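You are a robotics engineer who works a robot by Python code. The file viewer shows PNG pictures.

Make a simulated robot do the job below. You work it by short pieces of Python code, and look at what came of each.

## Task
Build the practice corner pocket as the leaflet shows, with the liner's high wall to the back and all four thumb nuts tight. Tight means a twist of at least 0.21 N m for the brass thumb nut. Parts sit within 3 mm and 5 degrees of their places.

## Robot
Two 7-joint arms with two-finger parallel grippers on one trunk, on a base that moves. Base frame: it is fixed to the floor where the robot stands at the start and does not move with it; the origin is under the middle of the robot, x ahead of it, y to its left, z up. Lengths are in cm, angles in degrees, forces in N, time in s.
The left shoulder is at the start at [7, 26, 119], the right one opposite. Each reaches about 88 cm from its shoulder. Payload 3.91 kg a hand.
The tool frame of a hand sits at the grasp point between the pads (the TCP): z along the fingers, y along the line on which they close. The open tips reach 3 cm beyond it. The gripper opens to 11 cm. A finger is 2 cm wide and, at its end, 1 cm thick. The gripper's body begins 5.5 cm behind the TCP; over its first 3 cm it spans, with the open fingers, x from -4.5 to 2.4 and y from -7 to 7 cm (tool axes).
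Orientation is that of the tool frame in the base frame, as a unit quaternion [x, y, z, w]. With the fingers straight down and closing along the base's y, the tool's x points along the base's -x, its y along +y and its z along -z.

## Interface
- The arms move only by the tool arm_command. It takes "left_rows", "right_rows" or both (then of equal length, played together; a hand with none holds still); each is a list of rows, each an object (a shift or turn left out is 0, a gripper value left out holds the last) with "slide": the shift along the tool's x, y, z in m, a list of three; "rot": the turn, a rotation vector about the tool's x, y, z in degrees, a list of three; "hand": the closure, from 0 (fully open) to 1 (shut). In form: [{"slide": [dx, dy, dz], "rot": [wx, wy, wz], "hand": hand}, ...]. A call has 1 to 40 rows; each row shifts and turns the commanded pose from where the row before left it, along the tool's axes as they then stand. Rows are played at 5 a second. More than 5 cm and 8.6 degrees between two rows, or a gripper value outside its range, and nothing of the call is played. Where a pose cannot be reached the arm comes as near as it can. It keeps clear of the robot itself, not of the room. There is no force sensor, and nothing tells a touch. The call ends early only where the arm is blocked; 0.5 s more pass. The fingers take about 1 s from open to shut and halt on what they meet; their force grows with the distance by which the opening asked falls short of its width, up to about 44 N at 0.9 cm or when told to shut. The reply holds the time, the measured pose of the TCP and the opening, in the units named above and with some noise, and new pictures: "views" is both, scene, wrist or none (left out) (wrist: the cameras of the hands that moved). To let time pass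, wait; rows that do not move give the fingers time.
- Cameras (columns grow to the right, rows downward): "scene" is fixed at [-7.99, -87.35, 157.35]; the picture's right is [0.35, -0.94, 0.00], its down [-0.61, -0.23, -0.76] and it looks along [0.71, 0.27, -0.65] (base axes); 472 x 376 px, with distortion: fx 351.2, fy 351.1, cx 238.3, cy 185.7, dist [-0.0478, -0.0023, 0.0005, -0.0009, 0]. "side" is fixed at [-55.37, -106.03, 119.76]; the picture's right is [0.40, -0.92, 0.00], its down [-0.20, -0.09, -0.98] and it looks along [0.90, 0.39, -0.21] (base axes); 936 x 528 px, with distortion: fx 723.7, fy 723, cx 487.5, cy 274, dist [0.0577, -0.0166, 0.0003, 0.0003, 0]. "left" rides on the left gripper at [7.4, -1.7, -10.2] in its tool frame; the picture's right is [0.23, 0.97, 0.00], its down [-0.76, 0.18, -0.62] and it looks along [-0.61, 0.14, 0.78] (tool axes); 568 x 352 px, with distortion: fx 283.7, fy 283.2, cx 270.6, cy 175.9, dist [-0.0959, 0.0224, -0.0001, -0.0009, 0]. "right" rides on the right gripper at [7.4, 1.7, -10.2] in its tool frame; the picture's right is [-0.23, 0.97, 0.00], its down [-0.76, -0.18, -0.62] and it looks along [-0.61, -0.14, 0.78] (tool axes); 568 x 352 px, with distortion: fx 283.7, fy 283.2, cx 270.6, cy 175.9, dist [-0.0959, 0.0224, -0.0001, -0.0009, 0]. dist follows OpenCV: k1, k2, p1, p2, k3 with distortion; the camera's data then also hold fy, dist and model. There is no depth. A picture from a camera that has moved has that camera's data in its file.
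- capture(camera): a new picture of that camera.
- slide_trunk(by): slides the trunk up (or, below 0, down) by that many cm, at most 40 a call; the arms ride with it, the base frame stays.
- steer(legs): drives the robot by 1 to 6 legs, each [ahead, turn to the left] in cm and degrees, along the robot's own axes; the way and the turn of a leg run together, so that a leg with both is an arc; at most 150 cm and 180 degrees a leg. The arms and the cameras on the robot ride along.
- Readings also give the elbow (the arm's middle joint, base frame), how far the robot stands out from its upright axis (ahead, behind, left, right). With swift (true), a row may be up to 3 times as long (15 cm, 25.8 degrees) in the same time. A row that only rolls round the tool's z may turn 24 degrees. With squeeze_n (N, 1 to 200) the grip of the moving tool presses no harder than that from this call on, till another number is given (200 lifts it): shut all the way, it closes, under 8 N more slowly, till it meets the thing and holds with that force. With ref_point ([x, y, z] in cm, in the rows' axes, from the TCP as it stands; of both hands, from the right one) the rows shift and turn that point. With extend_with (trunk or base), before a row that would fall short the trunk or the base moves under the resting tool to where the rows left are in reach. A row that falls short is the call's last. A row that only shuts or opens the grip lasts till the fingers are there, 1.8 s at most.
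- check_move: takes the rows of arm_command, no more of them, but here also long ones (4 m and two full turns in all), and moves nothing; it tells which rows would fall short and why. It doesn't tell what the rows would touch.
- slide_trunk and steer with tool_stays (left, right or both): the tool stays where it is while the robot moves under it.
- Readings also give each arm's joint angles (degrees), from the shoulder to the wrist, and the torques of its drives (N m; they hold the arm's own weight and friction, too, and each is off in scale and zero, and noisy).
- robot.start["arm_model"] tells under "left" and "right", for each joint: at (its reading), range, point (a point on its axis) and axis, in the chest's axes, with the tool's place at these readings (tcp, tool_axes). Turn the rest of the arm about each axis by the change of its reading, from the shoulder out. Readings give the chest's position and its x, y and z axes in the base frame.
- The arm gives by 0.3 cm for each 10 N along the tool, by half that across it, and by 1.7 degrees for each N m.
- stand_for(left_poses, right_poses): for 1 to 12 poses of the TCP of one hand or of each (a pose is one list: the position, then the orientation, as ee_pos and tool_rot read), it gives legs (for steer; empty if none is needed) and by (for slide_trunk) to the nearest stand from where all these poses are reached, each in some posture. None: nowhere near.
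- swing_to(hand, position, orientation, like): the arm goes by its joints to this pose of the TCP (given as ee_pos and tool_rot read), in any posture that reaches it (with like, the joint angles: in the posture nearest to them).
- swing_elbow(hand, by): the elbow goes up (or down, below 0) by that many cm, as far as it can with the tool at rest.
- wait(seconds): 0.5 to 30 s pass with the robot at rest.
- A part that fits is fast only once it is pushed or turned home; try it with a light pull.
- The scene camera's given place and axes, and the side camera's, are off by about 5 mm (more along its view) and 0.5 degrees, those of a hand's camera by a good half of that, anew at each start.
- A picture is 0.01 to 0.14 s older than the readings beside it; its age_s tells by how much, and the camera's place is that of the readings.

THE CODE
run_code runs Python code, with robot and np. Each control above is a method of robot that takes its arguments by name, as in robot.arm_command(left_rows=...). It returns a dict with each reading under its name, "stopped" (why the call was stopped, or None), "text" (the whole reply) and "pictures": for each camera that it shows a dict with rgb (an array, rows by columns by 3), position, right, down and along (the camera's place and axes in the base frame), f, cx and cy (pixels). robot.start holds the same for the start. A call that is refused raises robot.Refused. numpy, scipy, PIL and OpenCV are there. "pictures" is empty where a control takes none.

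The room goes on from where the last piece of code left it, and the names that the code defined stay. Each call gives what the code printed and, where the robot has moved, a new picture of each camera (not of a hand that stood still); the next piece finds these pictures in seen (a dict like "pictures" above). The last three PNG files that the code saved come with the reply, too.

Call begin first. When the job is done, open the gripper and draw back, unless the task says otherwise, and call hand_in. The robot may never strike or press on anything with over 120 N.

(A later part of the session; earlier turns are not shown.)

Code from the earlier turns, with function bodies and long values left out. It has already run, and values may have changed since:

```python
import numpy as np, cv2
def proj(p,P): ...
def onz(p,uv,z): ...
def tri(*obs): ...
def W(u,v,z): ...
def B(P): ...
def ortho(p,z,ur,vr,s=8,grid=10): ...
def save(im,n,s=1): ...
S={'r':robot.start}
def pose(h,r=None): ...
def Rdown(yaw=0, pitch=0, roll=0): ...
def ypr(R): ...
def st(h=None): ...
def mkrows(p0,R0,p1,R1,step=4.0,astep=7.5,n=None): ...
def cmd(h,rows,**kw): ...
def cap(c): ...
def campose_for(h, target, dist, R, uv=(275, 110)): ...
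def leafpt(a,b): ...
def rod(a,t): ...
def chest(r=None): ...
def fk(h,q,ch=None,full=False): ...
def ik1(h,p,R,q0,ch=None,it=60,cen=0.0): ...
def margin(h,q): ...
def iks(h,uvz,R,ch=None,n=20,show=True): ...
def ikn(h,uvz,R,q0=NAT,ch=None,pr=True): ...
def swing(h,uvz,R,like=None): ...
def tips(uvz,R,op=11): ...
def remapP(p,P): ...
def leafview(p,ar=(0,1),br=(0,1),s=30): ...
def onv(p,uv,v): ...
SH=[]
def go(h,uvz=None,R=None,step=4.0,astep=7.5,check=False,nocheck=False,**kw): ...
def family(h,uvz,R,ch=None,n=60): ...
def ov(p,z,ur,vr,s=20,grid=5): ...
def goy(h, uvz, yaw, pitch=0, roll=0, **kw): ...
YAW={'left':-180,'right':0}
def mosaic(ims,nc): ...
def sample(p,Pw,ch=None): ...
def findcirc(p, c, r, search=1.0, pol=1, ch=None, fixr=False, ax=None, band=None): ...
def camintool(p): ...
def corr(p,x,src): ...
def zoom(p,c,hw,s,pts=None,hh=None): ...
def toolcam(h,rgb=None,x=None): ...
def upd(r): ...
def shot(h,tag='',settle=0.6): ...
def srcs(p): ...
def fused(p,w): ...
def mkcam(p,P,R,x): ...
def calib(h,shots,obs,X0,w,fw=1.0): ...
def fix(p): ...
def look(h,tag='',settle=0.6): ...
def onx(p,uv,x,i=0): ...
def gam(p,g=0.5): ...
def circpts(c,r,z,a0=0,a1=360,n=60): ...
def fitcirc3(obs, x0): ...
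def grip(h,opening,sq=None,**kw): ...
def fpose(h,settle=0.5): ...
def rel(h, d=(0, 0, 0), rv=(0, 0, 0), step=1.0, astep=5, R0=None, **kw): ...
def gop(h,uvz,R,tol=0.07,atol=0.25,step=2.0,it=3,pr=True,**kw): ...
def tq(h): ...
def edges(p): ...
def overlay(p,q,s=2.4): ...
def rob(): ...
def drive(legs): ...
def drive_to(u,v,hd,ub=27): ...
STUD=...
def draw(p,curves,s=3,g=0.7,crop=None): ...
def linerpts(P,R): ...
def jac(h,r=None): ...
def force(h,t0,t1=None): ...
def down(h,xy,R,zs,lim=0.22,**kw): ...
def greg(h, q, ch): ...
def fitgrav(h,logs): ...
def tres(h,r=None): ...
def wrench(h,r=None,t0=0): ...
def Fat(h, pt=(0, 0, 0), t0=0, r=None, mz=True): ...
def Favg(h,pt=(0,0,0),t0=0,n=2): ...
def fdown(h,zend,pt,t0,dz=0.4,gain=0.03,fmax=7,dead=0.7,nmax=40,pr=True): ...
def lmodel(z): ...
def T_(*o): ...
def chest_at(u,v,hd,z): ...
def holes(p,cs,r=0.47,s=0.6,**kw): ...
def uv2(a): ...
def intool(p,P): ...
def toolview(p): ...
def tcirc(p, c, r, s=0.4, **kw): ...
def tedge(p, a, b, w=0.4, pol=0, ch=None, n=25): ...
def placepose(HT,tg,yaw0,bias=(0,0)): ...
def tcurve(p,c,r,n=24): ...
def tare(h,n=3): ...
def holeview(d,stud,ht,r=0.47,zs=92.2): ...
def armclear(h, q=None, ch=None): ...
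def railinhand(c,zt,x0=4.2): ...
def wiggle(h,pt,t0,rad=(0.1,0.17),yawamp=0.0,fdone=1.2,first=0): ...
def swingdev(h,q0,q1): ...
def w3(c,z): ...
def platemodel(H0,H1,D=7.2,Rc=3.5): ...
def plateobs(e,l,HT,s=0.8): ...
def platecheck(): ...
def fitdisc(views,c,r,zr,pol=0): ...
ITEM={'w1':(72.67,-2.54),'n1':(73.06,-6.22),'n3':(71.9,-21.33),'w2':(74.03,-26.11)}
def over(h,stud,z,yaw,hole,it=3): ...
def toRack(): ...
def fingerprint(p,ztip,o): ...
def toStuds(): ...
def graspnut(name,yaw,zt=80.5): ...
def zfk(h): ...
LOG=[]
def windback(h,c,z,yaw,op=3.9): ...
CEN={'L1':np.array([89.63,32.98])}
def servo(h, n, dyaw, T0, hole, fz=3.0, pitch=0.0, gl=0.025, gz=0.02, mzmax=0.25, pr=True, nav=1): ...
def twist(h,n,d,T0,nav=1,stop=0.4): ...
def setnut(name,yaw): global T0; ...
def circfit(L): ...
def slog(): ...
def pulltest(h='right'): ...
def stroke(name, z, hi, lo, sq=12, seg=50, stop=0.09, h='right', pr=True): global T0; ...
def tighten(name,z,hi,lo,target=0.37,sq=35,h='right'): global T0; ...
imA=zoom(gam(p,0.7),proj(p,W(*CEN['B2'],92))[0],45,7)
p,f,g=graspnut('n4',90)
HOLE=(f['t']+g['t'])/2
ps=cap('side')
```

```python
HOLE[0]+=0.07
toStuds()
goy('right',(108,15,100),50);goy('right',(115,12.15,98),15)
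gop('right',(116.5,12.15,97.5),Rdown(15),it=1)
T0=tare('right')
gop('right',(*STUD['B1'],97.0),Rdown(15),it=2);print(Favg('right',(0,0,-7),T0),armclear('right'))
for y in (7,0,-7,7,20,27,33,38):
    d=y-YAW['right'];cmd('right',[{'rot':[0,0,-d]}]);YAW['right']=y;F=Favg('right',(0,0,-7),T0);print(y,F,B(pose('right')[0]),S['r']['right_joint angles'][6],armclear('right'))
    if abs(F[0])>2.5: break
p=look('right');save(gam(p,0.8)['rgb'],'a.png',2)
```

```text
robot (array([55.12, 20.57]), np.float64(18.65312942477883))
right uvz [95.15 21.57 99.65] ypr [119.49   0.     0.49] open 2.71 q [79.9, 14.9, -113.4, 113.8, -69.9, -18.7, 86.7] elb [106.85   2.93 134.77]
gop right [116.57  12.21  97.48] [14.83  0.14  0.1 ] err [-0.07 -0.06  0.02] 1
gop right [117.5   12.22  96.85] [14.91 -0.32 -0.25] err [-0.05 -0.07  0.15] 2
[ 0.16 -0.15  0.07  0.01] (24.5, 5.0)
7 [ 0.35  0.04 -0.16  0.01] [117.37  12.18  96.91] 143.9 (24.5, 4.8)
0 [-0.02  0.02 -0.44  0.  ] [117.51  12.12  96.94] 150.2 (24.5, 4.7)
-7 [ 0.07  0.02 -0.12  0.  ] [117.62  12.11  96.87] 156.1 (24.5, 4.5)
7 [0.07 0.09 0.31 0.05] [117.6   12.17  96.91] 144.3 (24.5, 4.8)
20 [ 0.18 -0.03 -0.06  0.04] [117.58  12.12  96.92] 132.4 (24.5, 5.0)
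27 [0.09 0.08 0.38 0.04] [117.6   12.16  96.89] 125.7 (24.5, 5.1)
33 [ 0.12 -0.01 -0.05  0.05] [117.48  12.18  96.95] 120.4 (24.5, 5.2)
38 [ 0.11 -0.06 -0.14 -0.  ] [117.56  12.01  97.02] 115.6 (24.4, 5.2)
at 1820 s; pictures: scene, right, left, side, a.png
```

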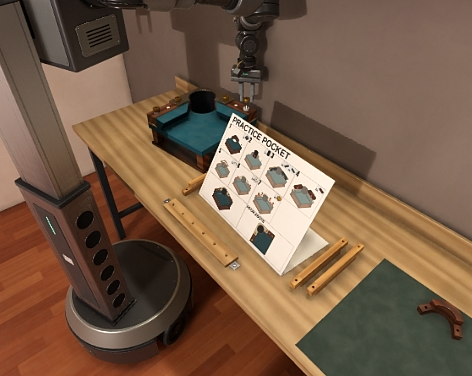

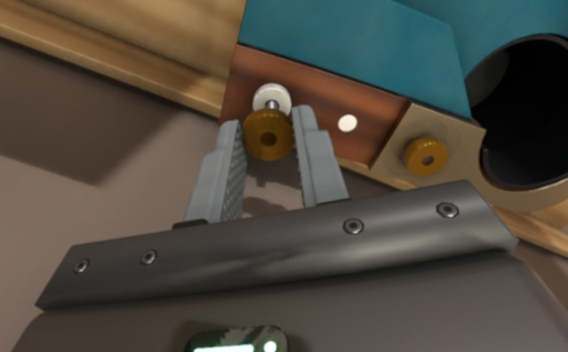

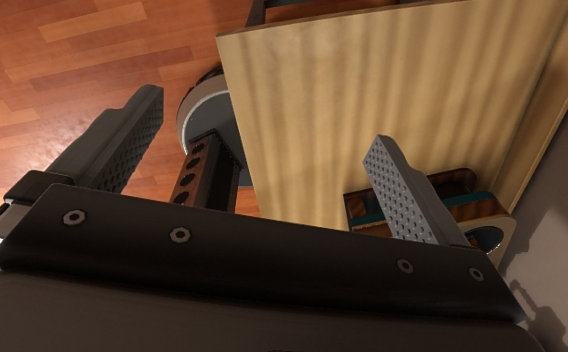

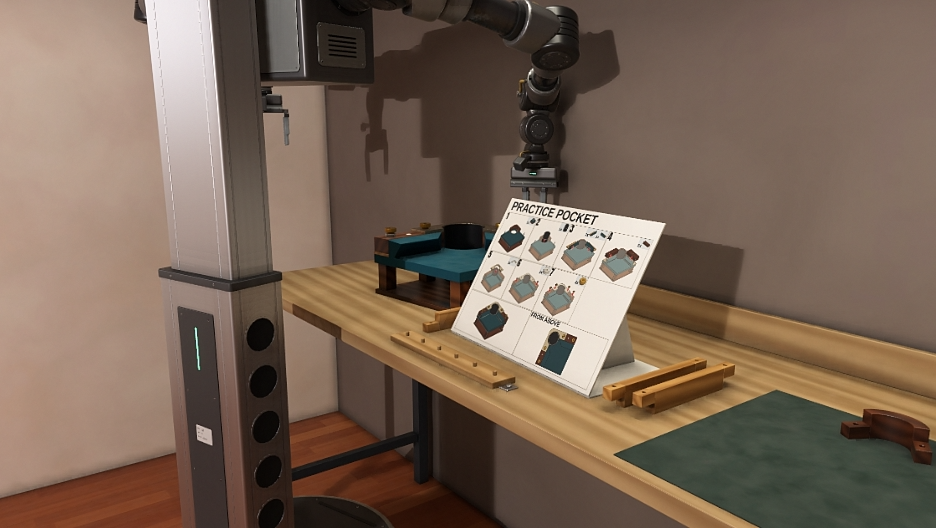

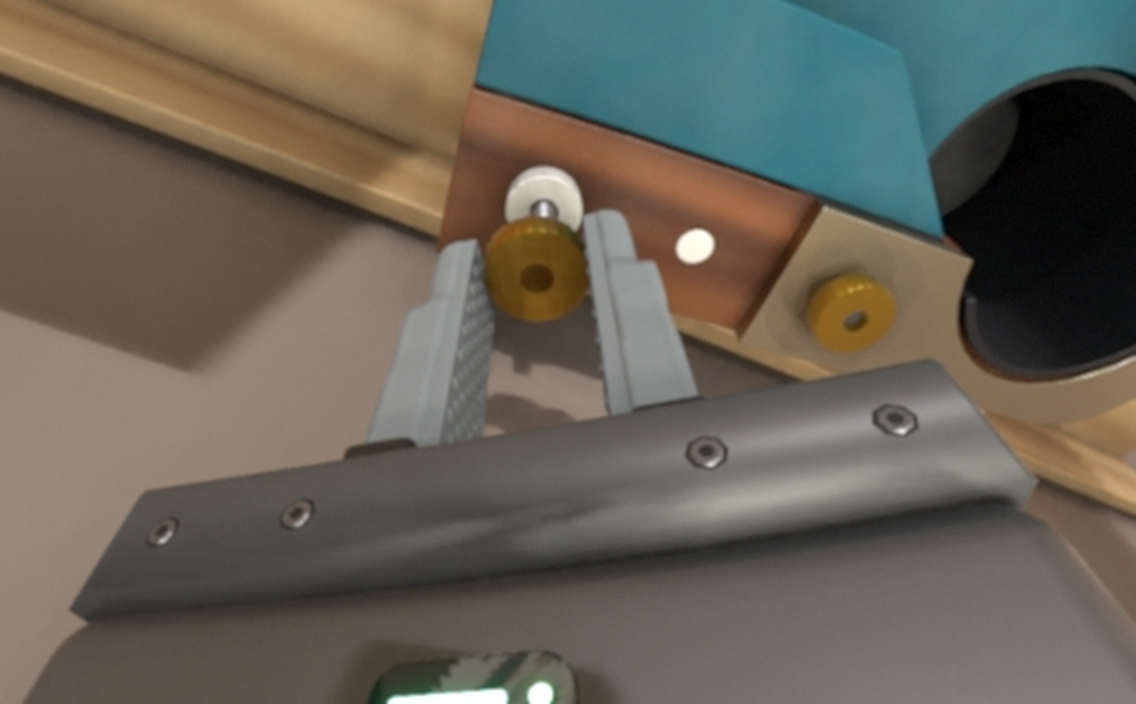

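```python
ok=setnut('B1',38);print(ok);TB=T0.copy()
if ok:
    LOG.clear();print(servo('right',5,-9,T0,HOLE,fz=3,pitch=0.125,mzmax=0.12));print(pulltest())
p=look('right');save(zoom(gam(p,0.7),(270,125),70,7,hh=55),'a.png');print(armclear('right'))
```

```text
gop right [117.44  12.12  96.13] [37.9  -0.25 -0.21] err [-0.01  0.05 -0.03] 4
[117.45  12.08  96.03] [37.83 -0.25 -0.21] F [ 0.18 -0.06  0.11 -0.01]
[117.48  12.04  95.95] [37.83 -0.25 -0.21] F [0.14 0.04 0.08 0.  ]
[117.41  12.04  95.82] [37.83 -0.25 -0.21] F [ 0.01  0.04  0.36 -0.04]
[117.38  12.09  95.57] [37.83 -0.25 -0.21] F [ 0.03  0.12  0.12 -0.03]
[117.37  12.02  95.39] [37.83 -0.25 -0.21] F [ 0.05 -0.05  0.34 -0.01]
[117.46  12.01  95.32] [37.83 -0.25 -0.33] F [ 0.59 -0.41  1.25 -0.05]
[117.45  12.    95.39] [37.83 -0.25 -0.33] F [-0.02 -0.57  3.26 -0.06]
contact 95.38527725950732 expected 94.8233767304627
wig [0.1 0. ] 0.0 [117.49  12.01  95.49] [-1.18 -0.32  3.68 -0.03]
wig [0.05 0.09] 0.0 [117.57  12.11  95.26] [-0.09  0.    0.8  -0.01]
[117.58  12.11  95.26] [37.83 -0.36 -0.2 ] F [ 0.2  -0.13 -0.22 -0.02]
[117.54  12.09  95.07] [37.83 -0.36 -0.2 ] F [ 0.11 -0.05  0.46 -0.01]
[117.54  12.08  94.91] [37.83 -0.36 -0.2 ] F [ 0.07 -0.08 -0.25 -0.04]
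[117.57  12.14  94.79] [37.83 -0.36 -0.2 ] F [-0.27  0.02 -0.36 -0.04]
[117.57  12.1   94.76] [37.83 -0.25 -0.21] F [0.94 0.72 3.4  0.01]
contact 94.75677772162898 expected 94.8233767304627
True
29 [117.57  12.09  94.75] [28.9 -0.2 -0.3] F [ 1.8  -1.12  3.94 -0.  ] j7 123
20 [117.56  12.06  94.74] [19.9 -0.1 -0.2] F [-0.21 -0.86  3.48 -0.02] j7 130
11 [117.62  12.1   94.75] [10.9 -0.2 -0.1] F [ 0.47 -0.47  3.87 -0.01] j7 139
2 [117.62  12.09  94.76] [ 2.1 -0.2 -0.2] F [-1.25 -0.18  3.97  0.  ] j7 146
-7 [117.52  12.1   94.77] [-6.6 -0.6 -0.3] F [-3.71 -0.36  3.39  0.02] j7 154
done
pull [117.53  12.13  94.78] [-2.54 -1.01  3.78  0.02]
pull [117.59  12.11  94.78] [-2.67 -0.76  1.71 -0.02]
pull [117.63  12.12  94.76] [-2.4   0.95 -1.52 -0.01]
pull [117.61  12.14  94.75] [-2.27  1.5  -4.02 -0.04]
True
(24.5, 4.6)
at 1853 s; pictures: scene, right, side, a.png
```

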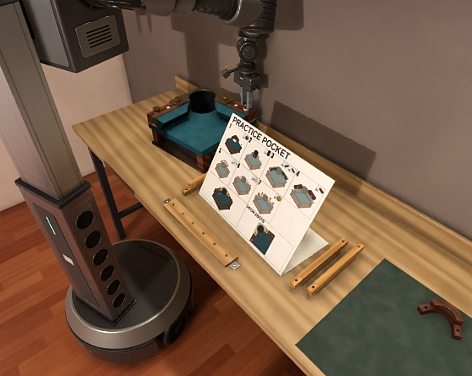

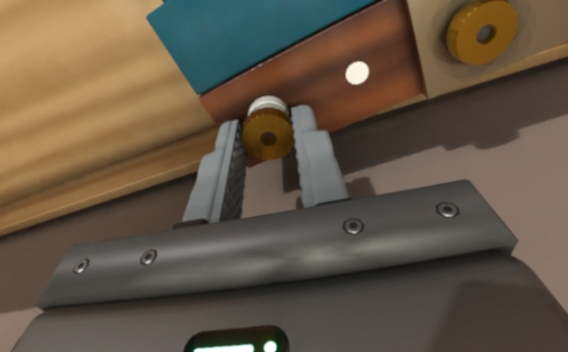

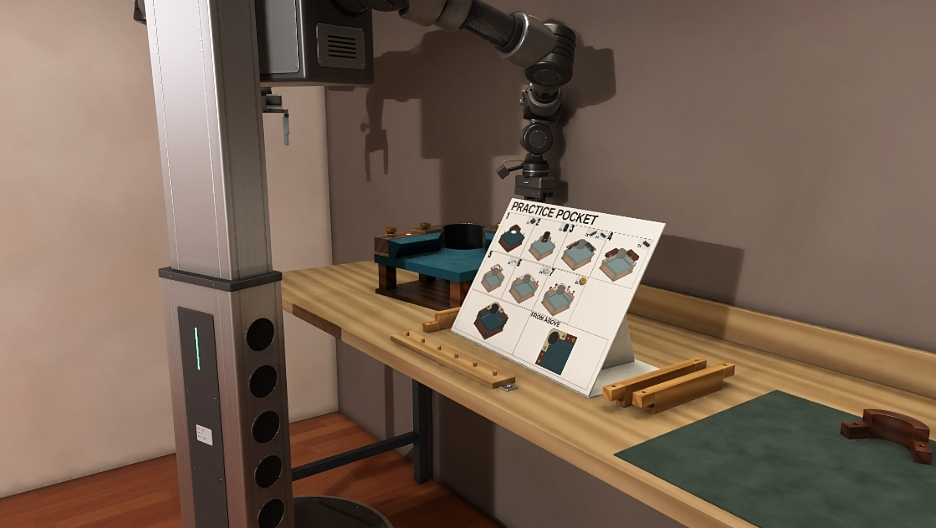

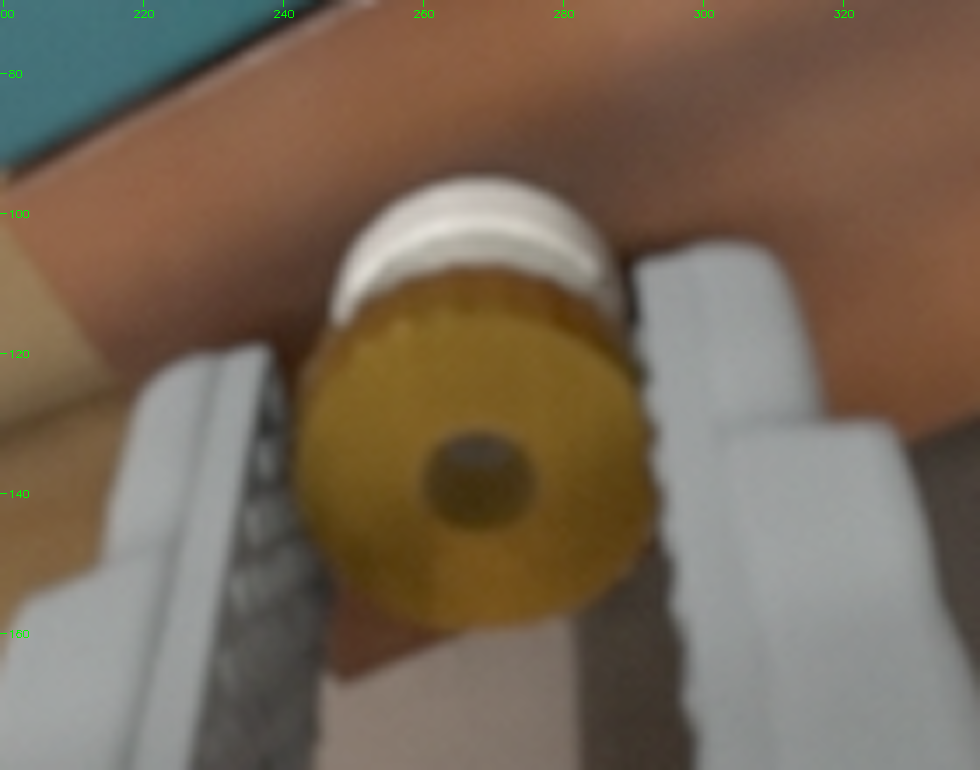

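```python
CEN['B1']=np.array([117.52,12.11])
def windback(h,c,z,yaw,op=3.9):
    grip(h,op)
    d=yaw-YAW[h];n=int(np.ceil(abs(d)/15))
    if n: cmd(h,[{'rot':[0,0,-d/n]}]*n);YAW[h]=yaw
    gop(h,(c[0],c[1],z),Rdown(yaw),it=2,tol=0.07,atol=0.4,pr=False)
hit=stroke('B1',94.65,15.5,-7,sq=14,seg=60,stop=0.12);tot=45+22.5
for k in range(15):
    if hit: break
    hit=stroke('B1',94.62-0.015*k,38,-7,sq=14,seg=45,stop=0.12);tot+=38-YAW['right']
    w=Fat('right',(0,0,-7),TB)-Fat('right',(0,0,-7),T0);ac=armclear('right')
    if abs(w[0])>2.5 or ac[1]<4.2: print('wall?',w,ac);break
print(tot,hit,armclear('right'));st('right')
```

```text
B1 to -7 z 94.56 0.01/2.55/1,-0
B1 to -7 z 94.50 0.02/2.58/2,-1
B1 to -7 z 94.55 -0.03/2.57/1,0
B1 to -7 z 94.50 -0.08/2.56/1,-2
B1 to -7 z 94.59 -0.04/2.55/2,-2
B1 to -7 z 94.54 0.09/2.57/2,-3
B1 to -7 z 94.45 0.02/2.58/2,-4
B1 to -7 z 94.45 0.05/2.55/2,0
B1 to -7 z 94.44 0.03/2.57/4,-4
B1 to -7 z 94.48 -0.01/2.55/1,0
B1 to -7 z 94.46 -0.00/2.54/1,1
B1 to -7 z 94.40 0.05/2.53/3,-2
B1 to -7 z 94.50 0.12/2.54/4,-3
B1 to -7 z 94.36 -0.03/2.55/2,-2
B1 to -7 z 94.37 0.03/2.54/2,0
B1 to -7 z 94.33 -0.03/2.53/2,1
742.5 False (24.5, 4.7)
right uvz [117.4   12.08  94.29] ypr [-6.89 -0.04 -0.25] open 2.53 q [70.1, 27.8, -98.7, 67.2, -66.8, -9.3, 154.4] elb [105.43  -5.44 130.61]
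at 1965 s; pictures: scene, right, side
```

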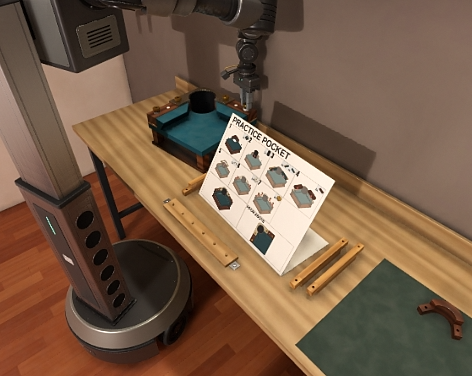

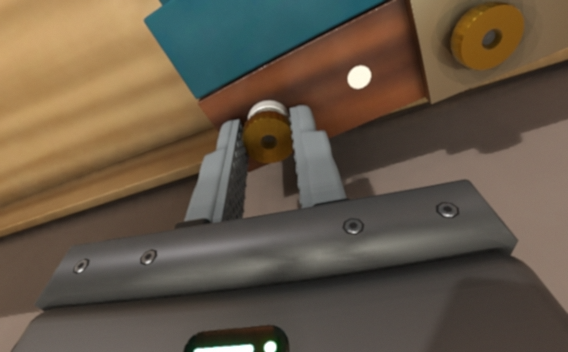

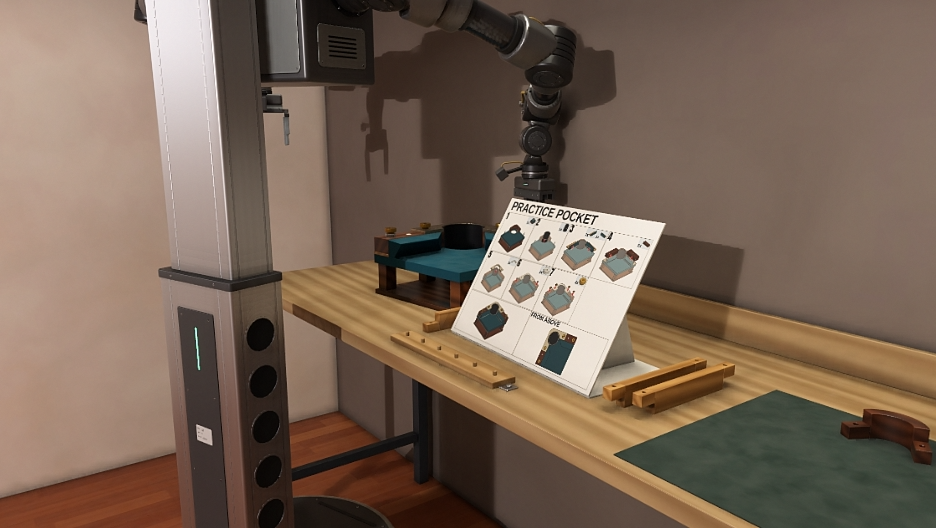

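```python
for k in range(14):
    hit=stroke('B1',94.42,38,-7,sq=14,seg=45,stop=0.15);tot+=38-YAW['right']
    w=Fat('right',(0,0,-7),TB)-Fat('right',(0,0,-7),T0);ac=armclear('right')
    if abs(w[0])>2.5 or ac[1]<4.2: print('wall?',w,ac);break
    if hit: break
print(tot,hit,armclear('right'));st('right')
p=look('right');save(zoom(gam(p,0.7),(270,125),70,7,hh=55),'a.png')
```

```text
B1 to -7 z 94.35 -0.03/2.58/4,-0
B1 to -7 z 94.52 0.06/2.56/0,1
B1 to -7 z 94.50 -0.05/2.53/1,1
B1 to -7 z 94.33 -0.04/2.57/2,-1
B1 to -7 z 94.27 -0.04/2.55/0,1
B1 to -7 z 94.29 0.01/2.55/3,-1
B1 to -7 z 94.39 0.02/2.53/2,1
B1 to -7 z 94.32 0.01/2.54/4,-1
B1 to -7 z 94.27 0.05/2.56/4,-4
B1 to -7 z 94.37 0.02/2.55/2,-1
B1 to -7 z 94.21 0.00/2.56/1,-4
B1 to -7 z 94.37 0.00/2.55/1,1
B1 to -7 z 94.28 0.02/2.56/0,-6
B1 to -7 z 94.39 0.07/2.55/3,0
1372.5 False (24.5, 4.6)
right uvz [117.52  12.11  94.47] ypr [-7.47  0.18  0.18] open 2.55 q [69.2, 28.3, -96.6, 67.3, -67.4, -10.6, 153.9] elb [105.56  -5.85 130.4 ]
at 2072 s; pictures: scene, side, a.png
```

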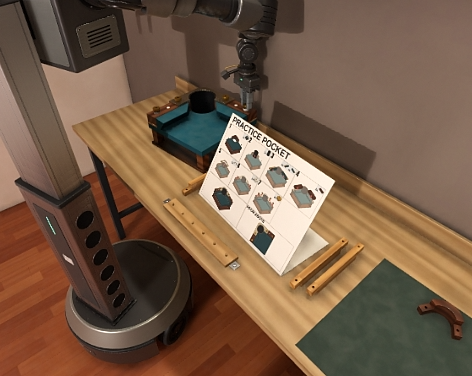

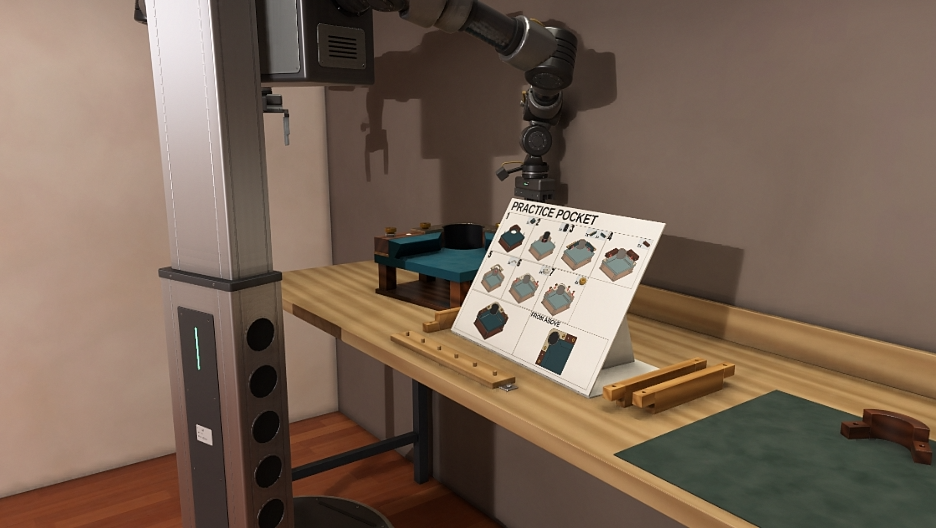

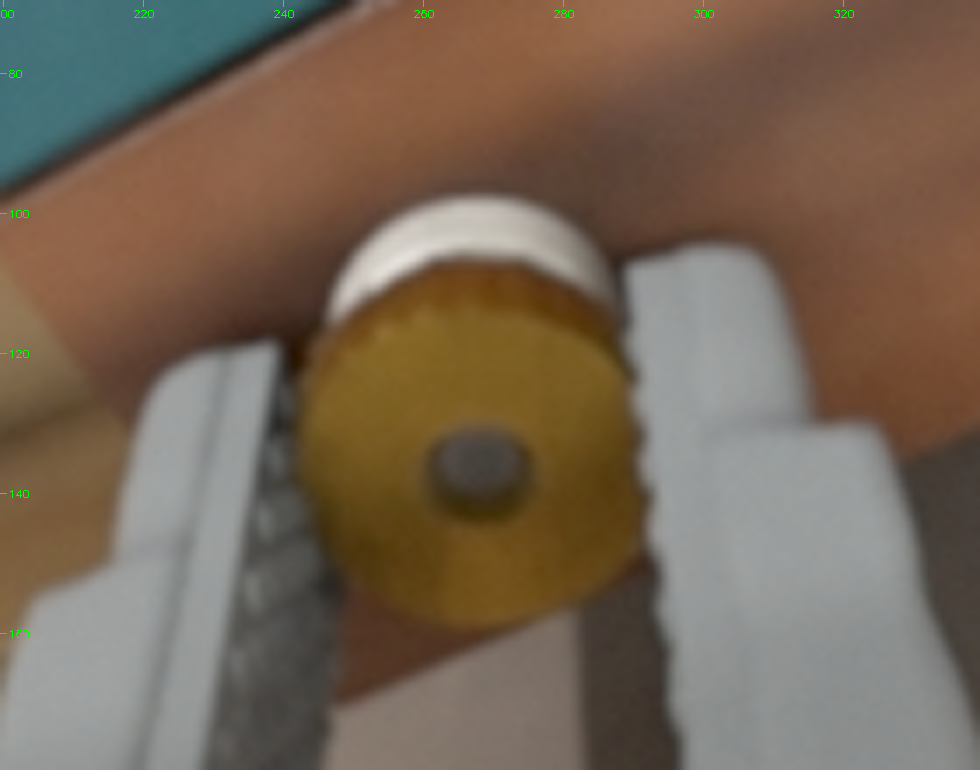

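```python
for k in range(7):
    r=tighten('B1',94.35,38,-7);print(r)
    if r!='more': break
```

```text
[1.46 1.73 0.42 0.01] 2.51
26 [117.45  12.11  94.32] [-0.37  2.97 -2.07  0.  ] 2.51
14 [117.44  12.11  94.31] [ 0.02  3.63 -2.28  0.06] 2.51
2 [117.43  12.09  94.3 ] [ 1.5   1.78 -0.07  0.11] 2.51
-7 [117.4   12.16  94.31] [ 0.13  3.35 -1.84  0.15] 2.51
more
[-2.    1.06 -0.1  -0.03] 2.49
26 [117.57  12.03  94.24] [-2.39  2.34 -0.26  0.18] 2.49
14 [117.55  12.09  94.24] [-3.75  2.51  0.26  0.2 ] 2.49
6 [117.5   12.05  94.3 ] [-0.86  1.   -2.4   0.09] 2.49
-2 [117.48  12.1   94.29] [-1.98  1.99 -0.81  0.25] 2.49
-7 [117.48  12.15  94.32] [-2.49  1.37 -1.95  0.22] 2.49
more
[-0.15 -0.52  0.42 -0.03] 2.54
26 [117.42  12.02  94.31] [-2.18  1.38 -6.47  0.15] 2.54
14 [117.34  12.04  94.3 ] [-2.93  0.68 -2.27  0.39] 2.54
10 [117.38  12.06  94.35] [-2.52  0.93 -2.95  0.4 ] 2.54
6 [117.35  12.11  94.35] [-2.94  1.57 -5.08  0.43] 2.54
tight
at 2107 s; pictures: scene, right, side
```

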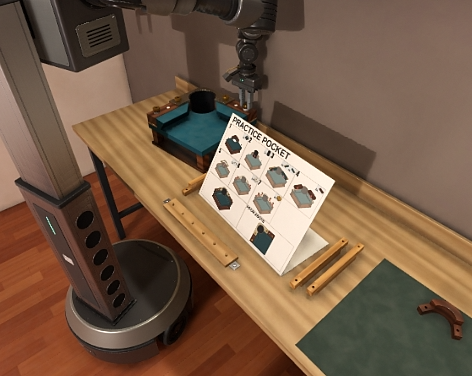

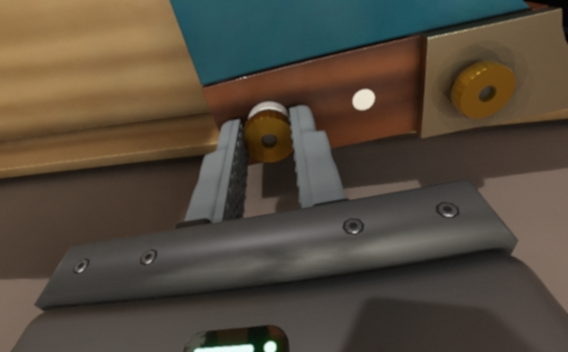

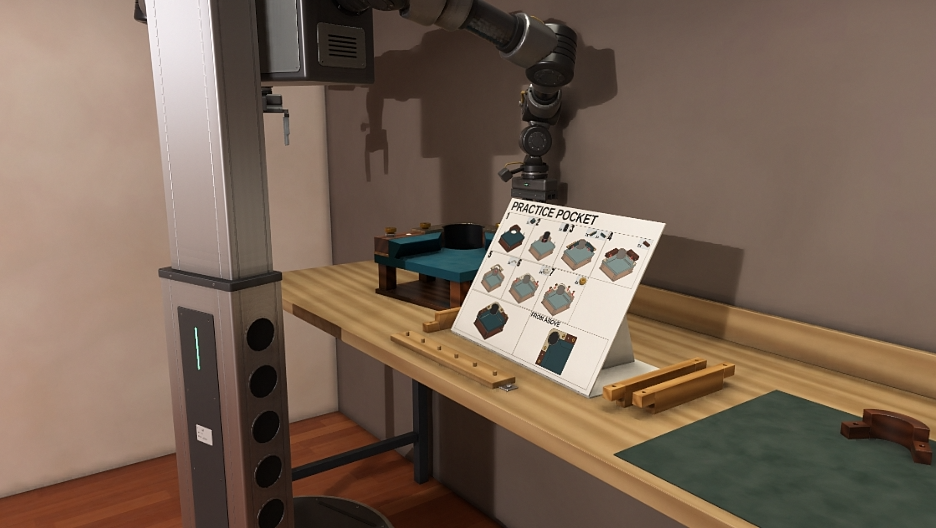

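```python
grip('right',4.0);rel('right',(-0.0,0,5),step=2)
def recheck(name,yaw,z=94.4):
    global T0
    h='right';gop(h,(*CEN[name],97.5),Rdown(yaw),it=1,pr=False);YAW[h]=yaw
    gop(h,(*CEN[name],z),Rdown(yaw),it=3,pr=False);T0=tare(h,5);grip(h,0,sq=35);print(name,Favg(h,(0,0,3),T0,2),S['r'][h+'_opening'])
    for i in range(3):
        r=cmd(h,[{'rot':[0,0,2.5]}]);YAW[h]-=2.5;F=Fat(h,(0,0,3),T0,r);print('  ',YAW[h],F,r[h+'_opening'])
        if F[3]>0.43: break
    grip(h,4.0);rel(h,(0,0,5),step=2)
goy('right',(115,17,99.5),25);goy('right',(115.3,23,99.5),33)
CEN['B2']=np.array([115.9,22.99]);recheck('B2',33)
goy('right',(108,28,100),80);goy('right',(*CEN['L2'],99.5),136);recheck('L2',136)
goy('right',(*CEN['L1'],99.5),162);recheck('L1',162,94.35)
```

```text
B2 [-1.83  1.26 -0.15 -0.03] 2.51
   30.5 [1.09 0.64 0.76 0.32] 2.51
   28.0 [-1.25  2.17 -0.15  0.43] 2.51
   25.5 [-1.23  1.33  0.54  0.31] 2.51
L2 [1.03 1.12 1.26 0.08] 2.52
   133.5 [0.23 0.12 3.26 0.42] 2.52
   131.0 [0.79 0.14 2.76 0.4 ] 2.53
   128.5 [ 0.67 -0.3   6.19  0.45] 2.53
L1 [ 0.34 -0.44 -0.13 -0.03] 2.53
   159.5 [ 0.03  2.63 -0.82  0.32] 2.53
   157.0 [0.6  1.44 3.19 0.4 ] 2.53
   154.5 [0.27 1.02 2.6  0.36] 2.53
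at 2157 s; pictures: scene, right, side
```

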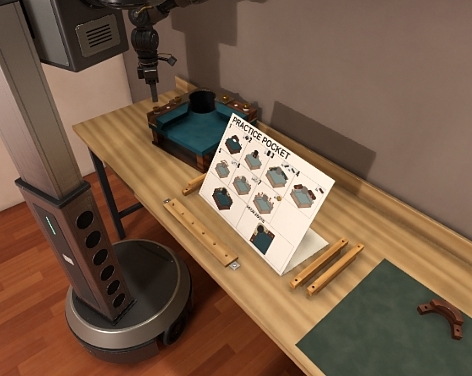

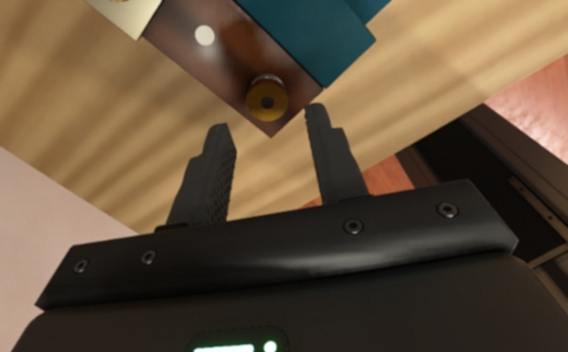

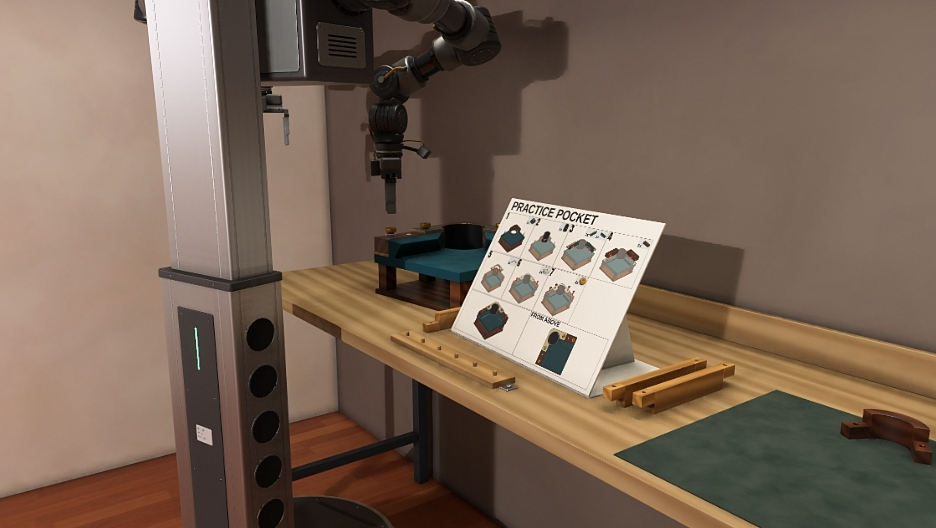

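```python
grip('right',11)
goy('right',(98,26,108),90);goy('right',(104,22,112),50);st('right')
p=look('right');save(gam(p,0.75)['rgb'],'a.png',2)
goy('right',(106,27,112),60,-22);st('right');print(armclear('right'))
p2=look('right');save(gam(p2,0.75)['rgb'],'b.png',2)
ps=cap('side');save(zoom(gam(ps,0.75),(500,300),140,4,hh=105),'c.png')
```

```text
right uvz [104.02  22.08 112.17] ypr [50.21 -0.41  0.31] open 11.0 q [98.2, 19.7, -111.3, 110.1, -69.9, 1.5, 147.6] elb [107.64   0.44 146.7 ]
right uvz [105.91  27.12 111.95] ypr [ 59.46 -22.37  -0.12] open 11.0 q [101.7, -4.2, -127.4, 77.8, -73.7, 33.0, 124.7] elb [103.44  14.7  148.29]
(36.1, 14.0)
at 2164 s; pictures: scene, right, side, a.png, b.png, c.png
```

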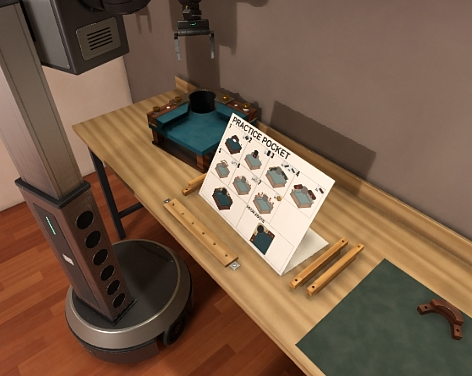

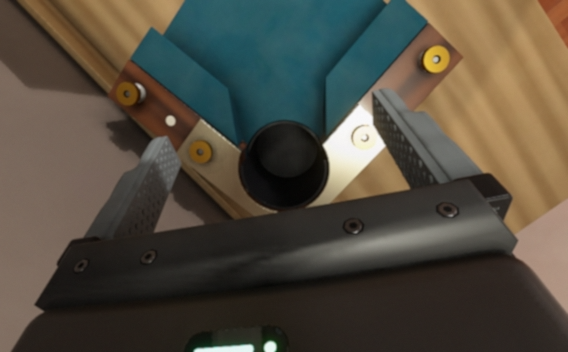

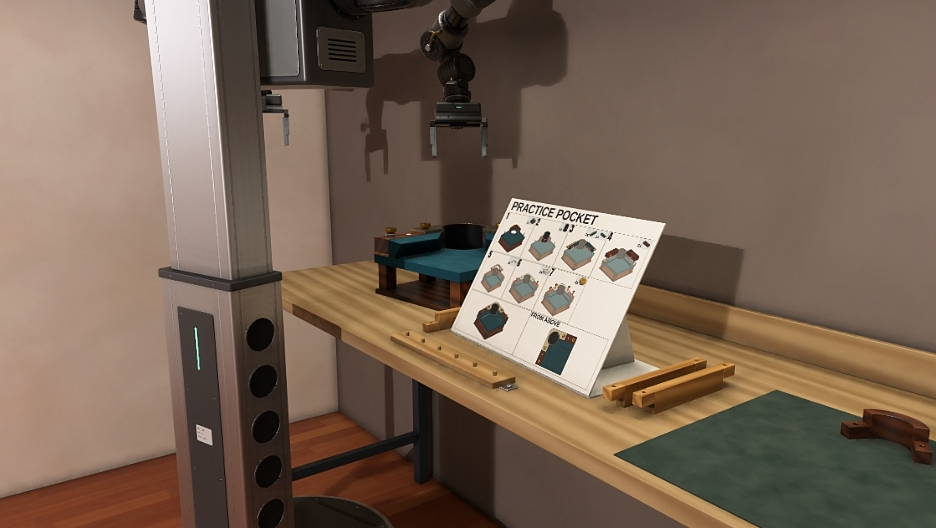

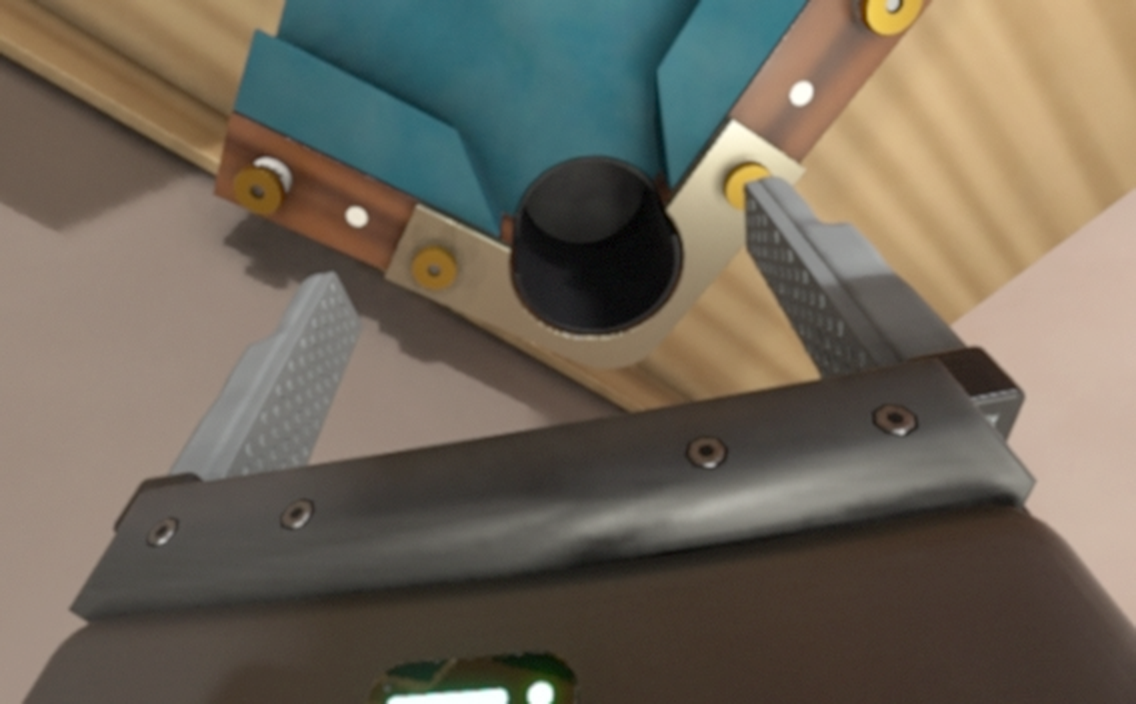

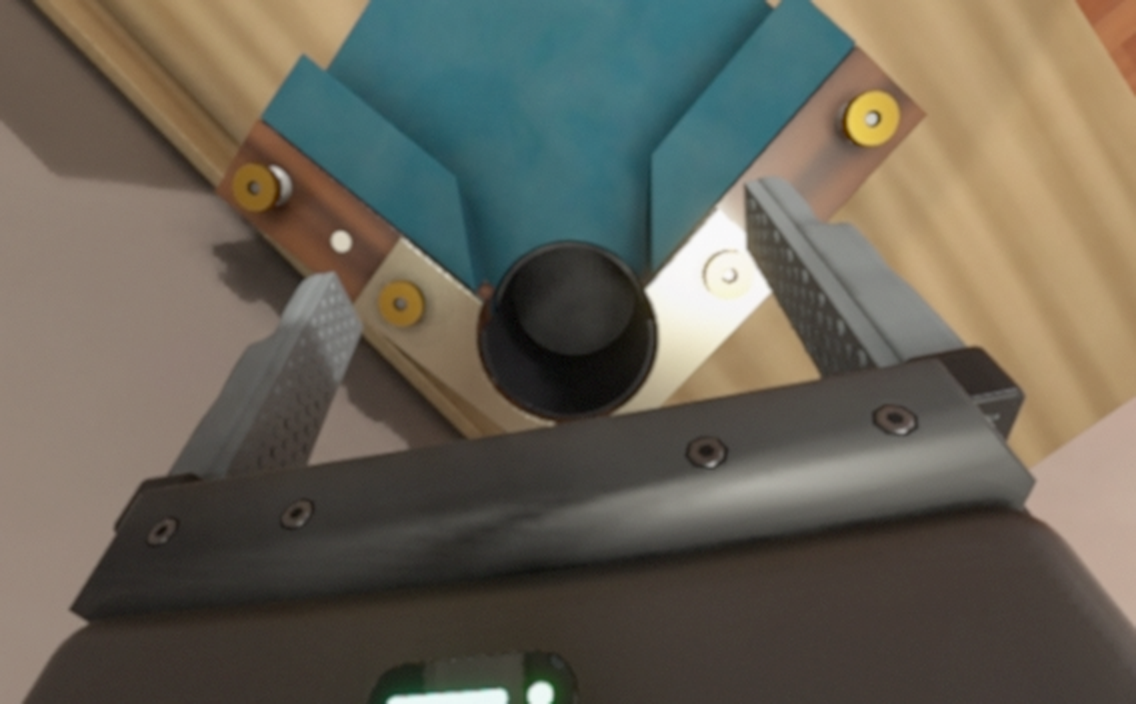

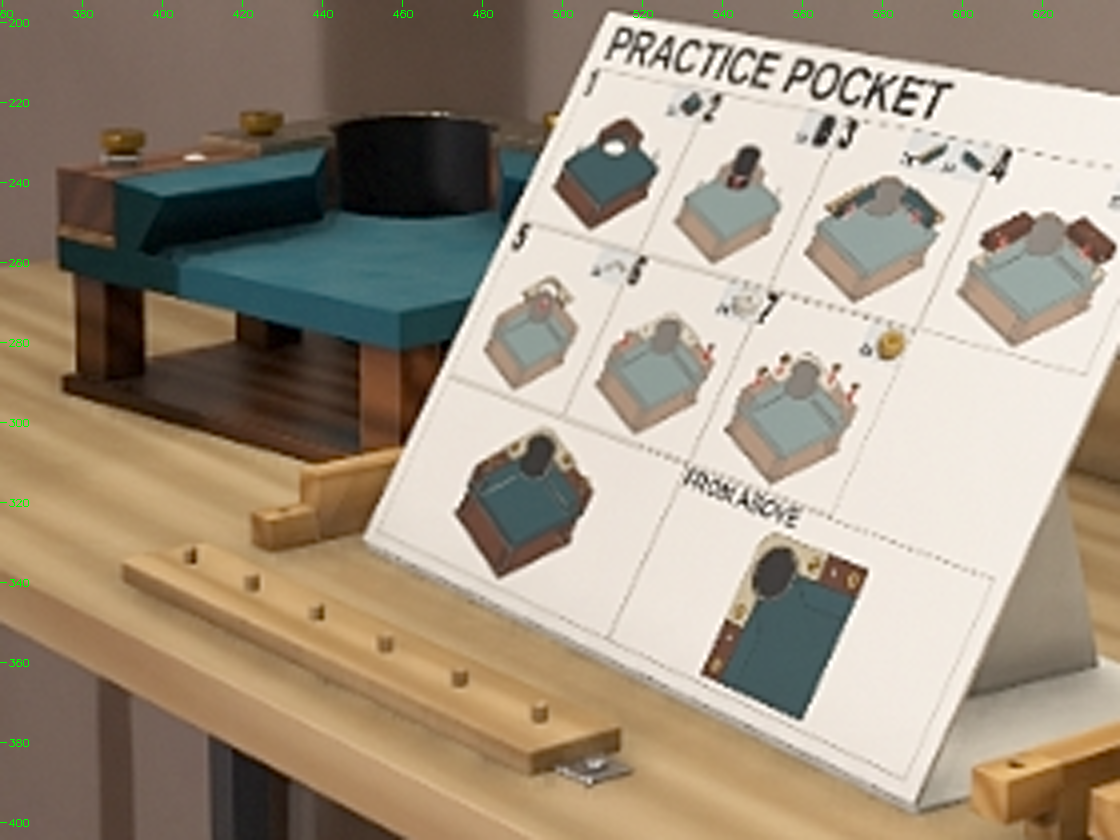

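```python
goy('right',(100,23,110),90,0);goy('right',(96,21,105),120);drive([[-22,0]]);st()
s0=robot.start['pictures'];a=s0['side']['rgb'];b=cap('side')['rgb'];c0=s0['scene']['rgb'];c1=cap('scene')['rgb']
save(np.vstack([a[150:,230:],b[150:,230:]]),'a.png',1.6)
save(np.hstack([c0,c1]),'b.png',1.5)
# earlier close views of the leaflet
cand=[]
for i,p in enumerate(SH):
    try:
        c=W(90,-24,90)-p['position'];d=np.linalg.norm(c);
        if c@p['along']/d>0.8 and d<50: cand.append((i,p['h'],p['tag'],round(d)))
    except Exception: pass
print(cand[:40])
```

```text
robot (array([34.58, 13.76]), np.float64(18.711552891654275))
left uvz [ 54.48  67.77 113.87] ypr [-111.85    0.22    0.29] open 10.98 q [107.4, 73.4, -115.9, 127.5, -79.6, -1.3, 12.3] elb [ 34.04  78.42 144.79]
right uvz [ 75.43  14.22 105.07] ypr [120.46  -0.08  -0.08] open 11.0 q [98.1, 10.7, -127.5, 121.6, -54.9, -10.8, 93.1] elb [ 86.44  -1.28 145.38]
robot uv [34.38 13.65] head 18.6 chest 141.98 t 2170.4 [50.8, 28.4, 69.0, 38.4]
[(29, 'right', '', 47), (30, 'right', 'cal', 44), (33, 'right', 'cal', 39), (35, 'right', 'cal', 46), (45, 'right', 'liner', 50), (46, 'right', 'liner', 48), (47, 'right', 'liner', 41), (48, 'right', '', 50), (49, 'right', '', 47), (51, 'right', '', 46), (77, 'right', '', 38), (84, 'right', '', 41)]
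at 2170 s; pictures: scene, right, left, side, a.png, b.png
```

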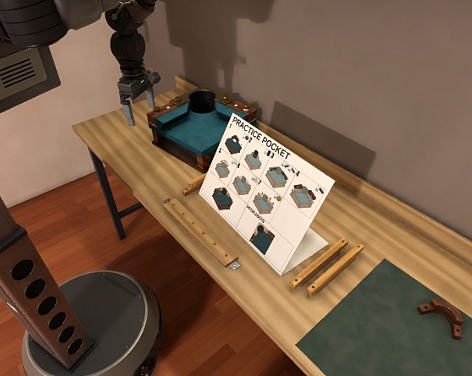

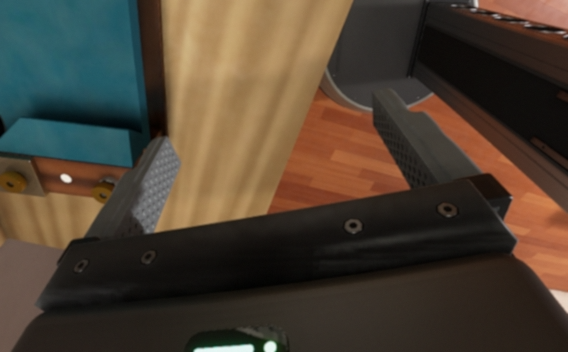

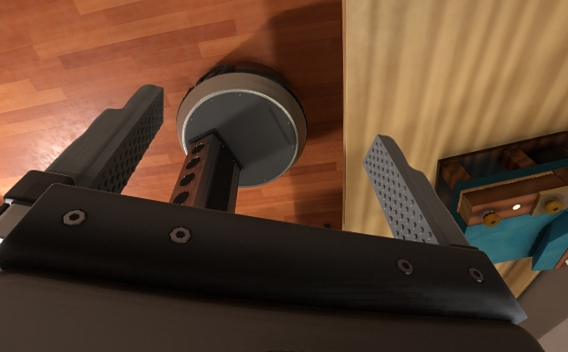

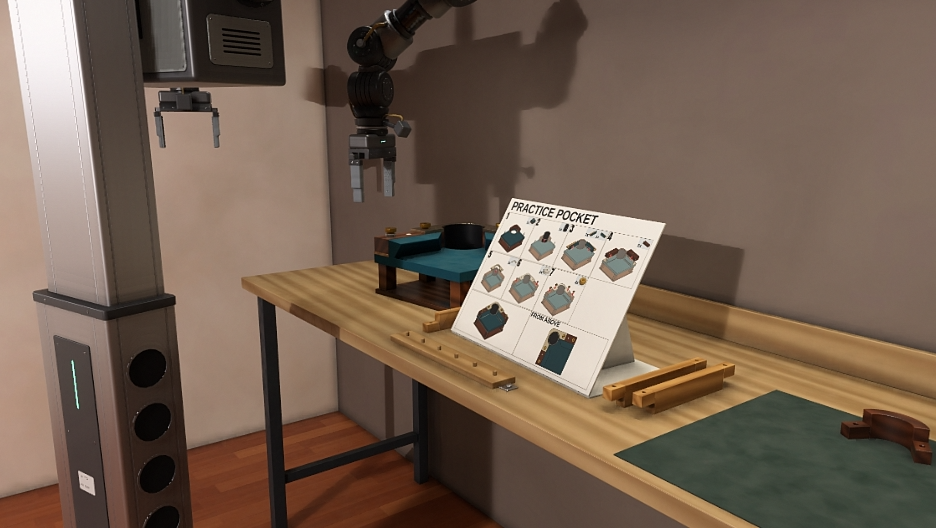

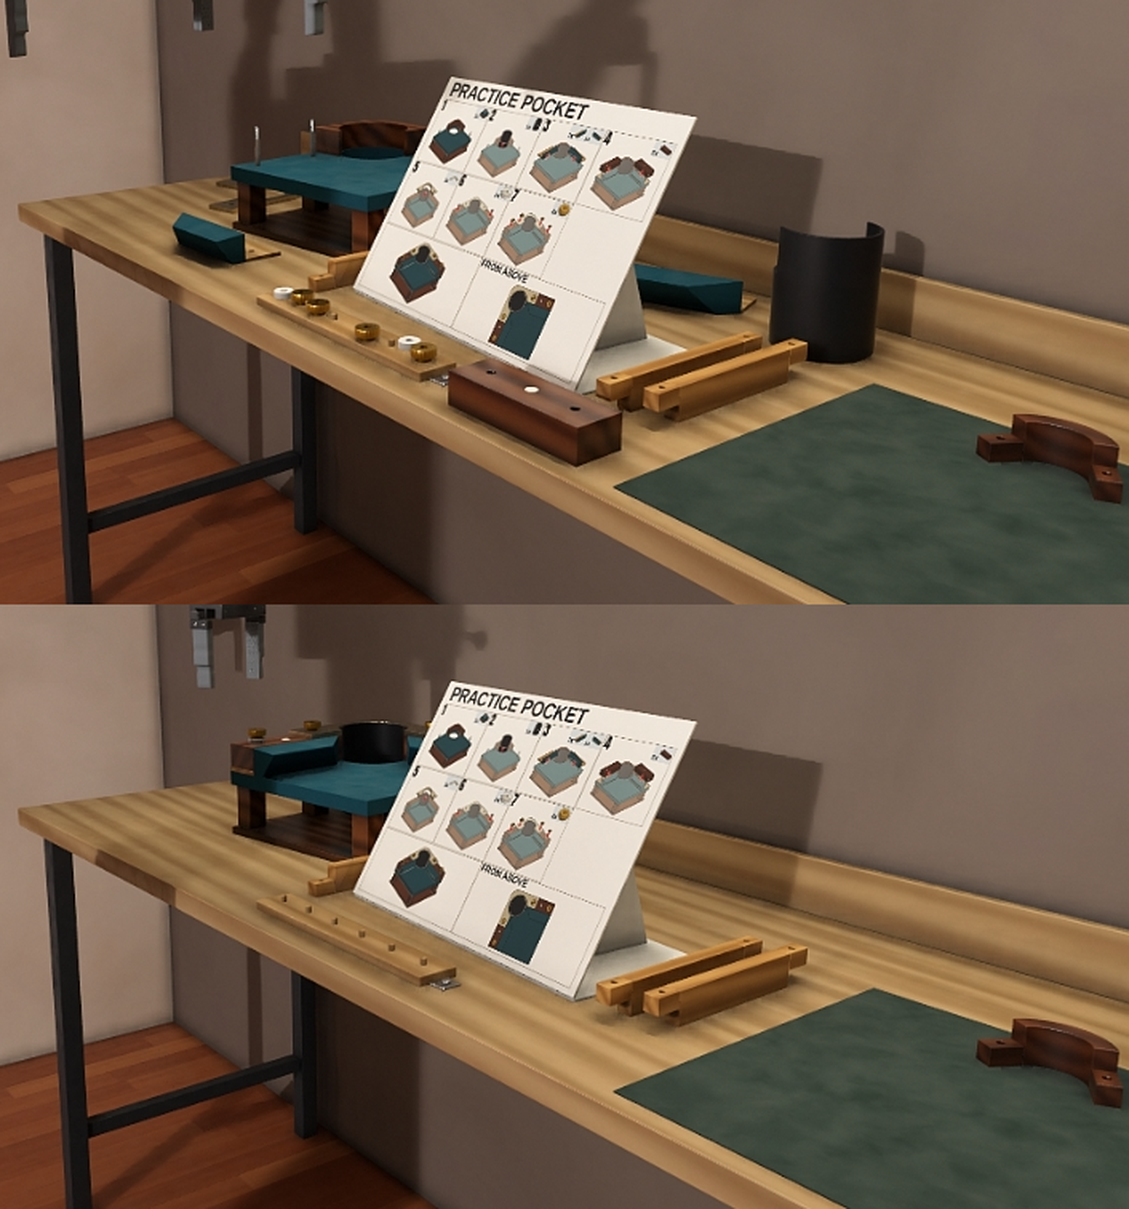

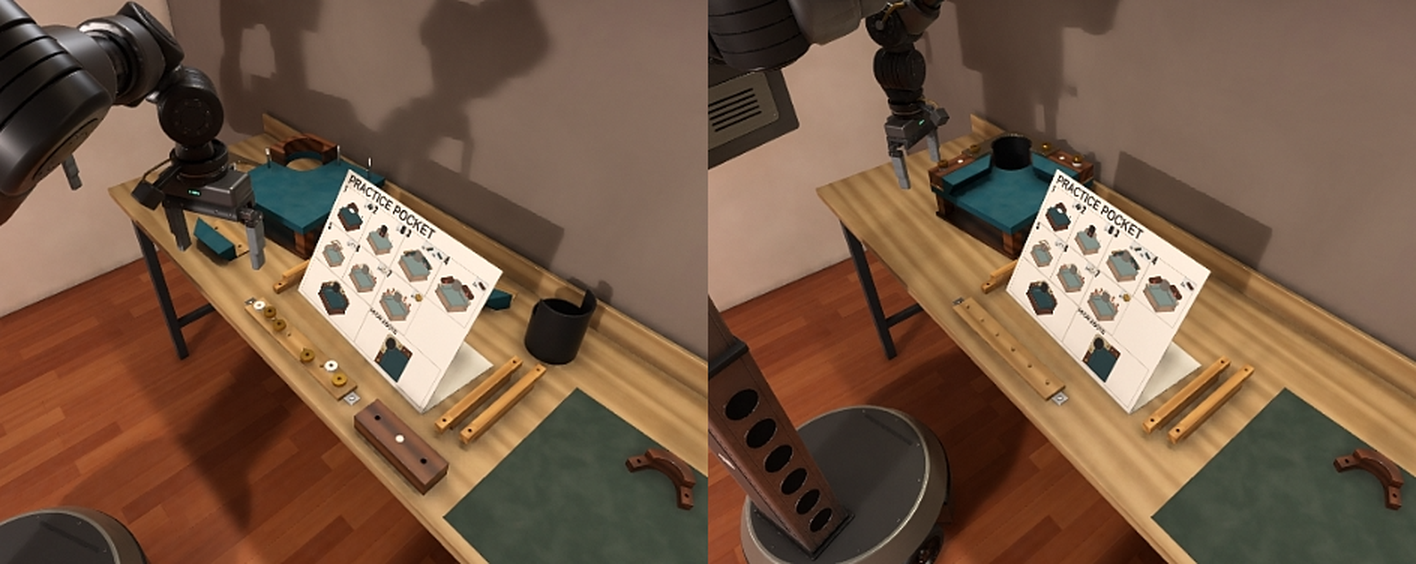

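```python
drive([[-15,0]]);upd(robot.wait(seconds=2));st()
```

```text
robot (array([19.84,  8.69]), np.float64(19.176899258382544))
left uvz [ 39.43  62.88 113.82] ypr [-111.38    0.29    0.14] open 10.98 q [107.4, 73.4, -115.9, 127.5, -79.6, -1.3, 12.3] elb [ 18.8   73.38 144.89]
right uvz [ 60.89   9.46 105.  ] ypr [120.94  -0.16   0.  ] open 11.0 q [98.1, 10.7, -127.5, 121.6, -54.9, -10.8, 93.1] elb [ 72.16  -5.63 145.42]
robot uv [19.89  8.77] head 19.4 chest 142.03 t 2175.0 [50.8, 28.4, 69.0, 38.4]
at 2175 s; pictures: scene, right, left, side
```

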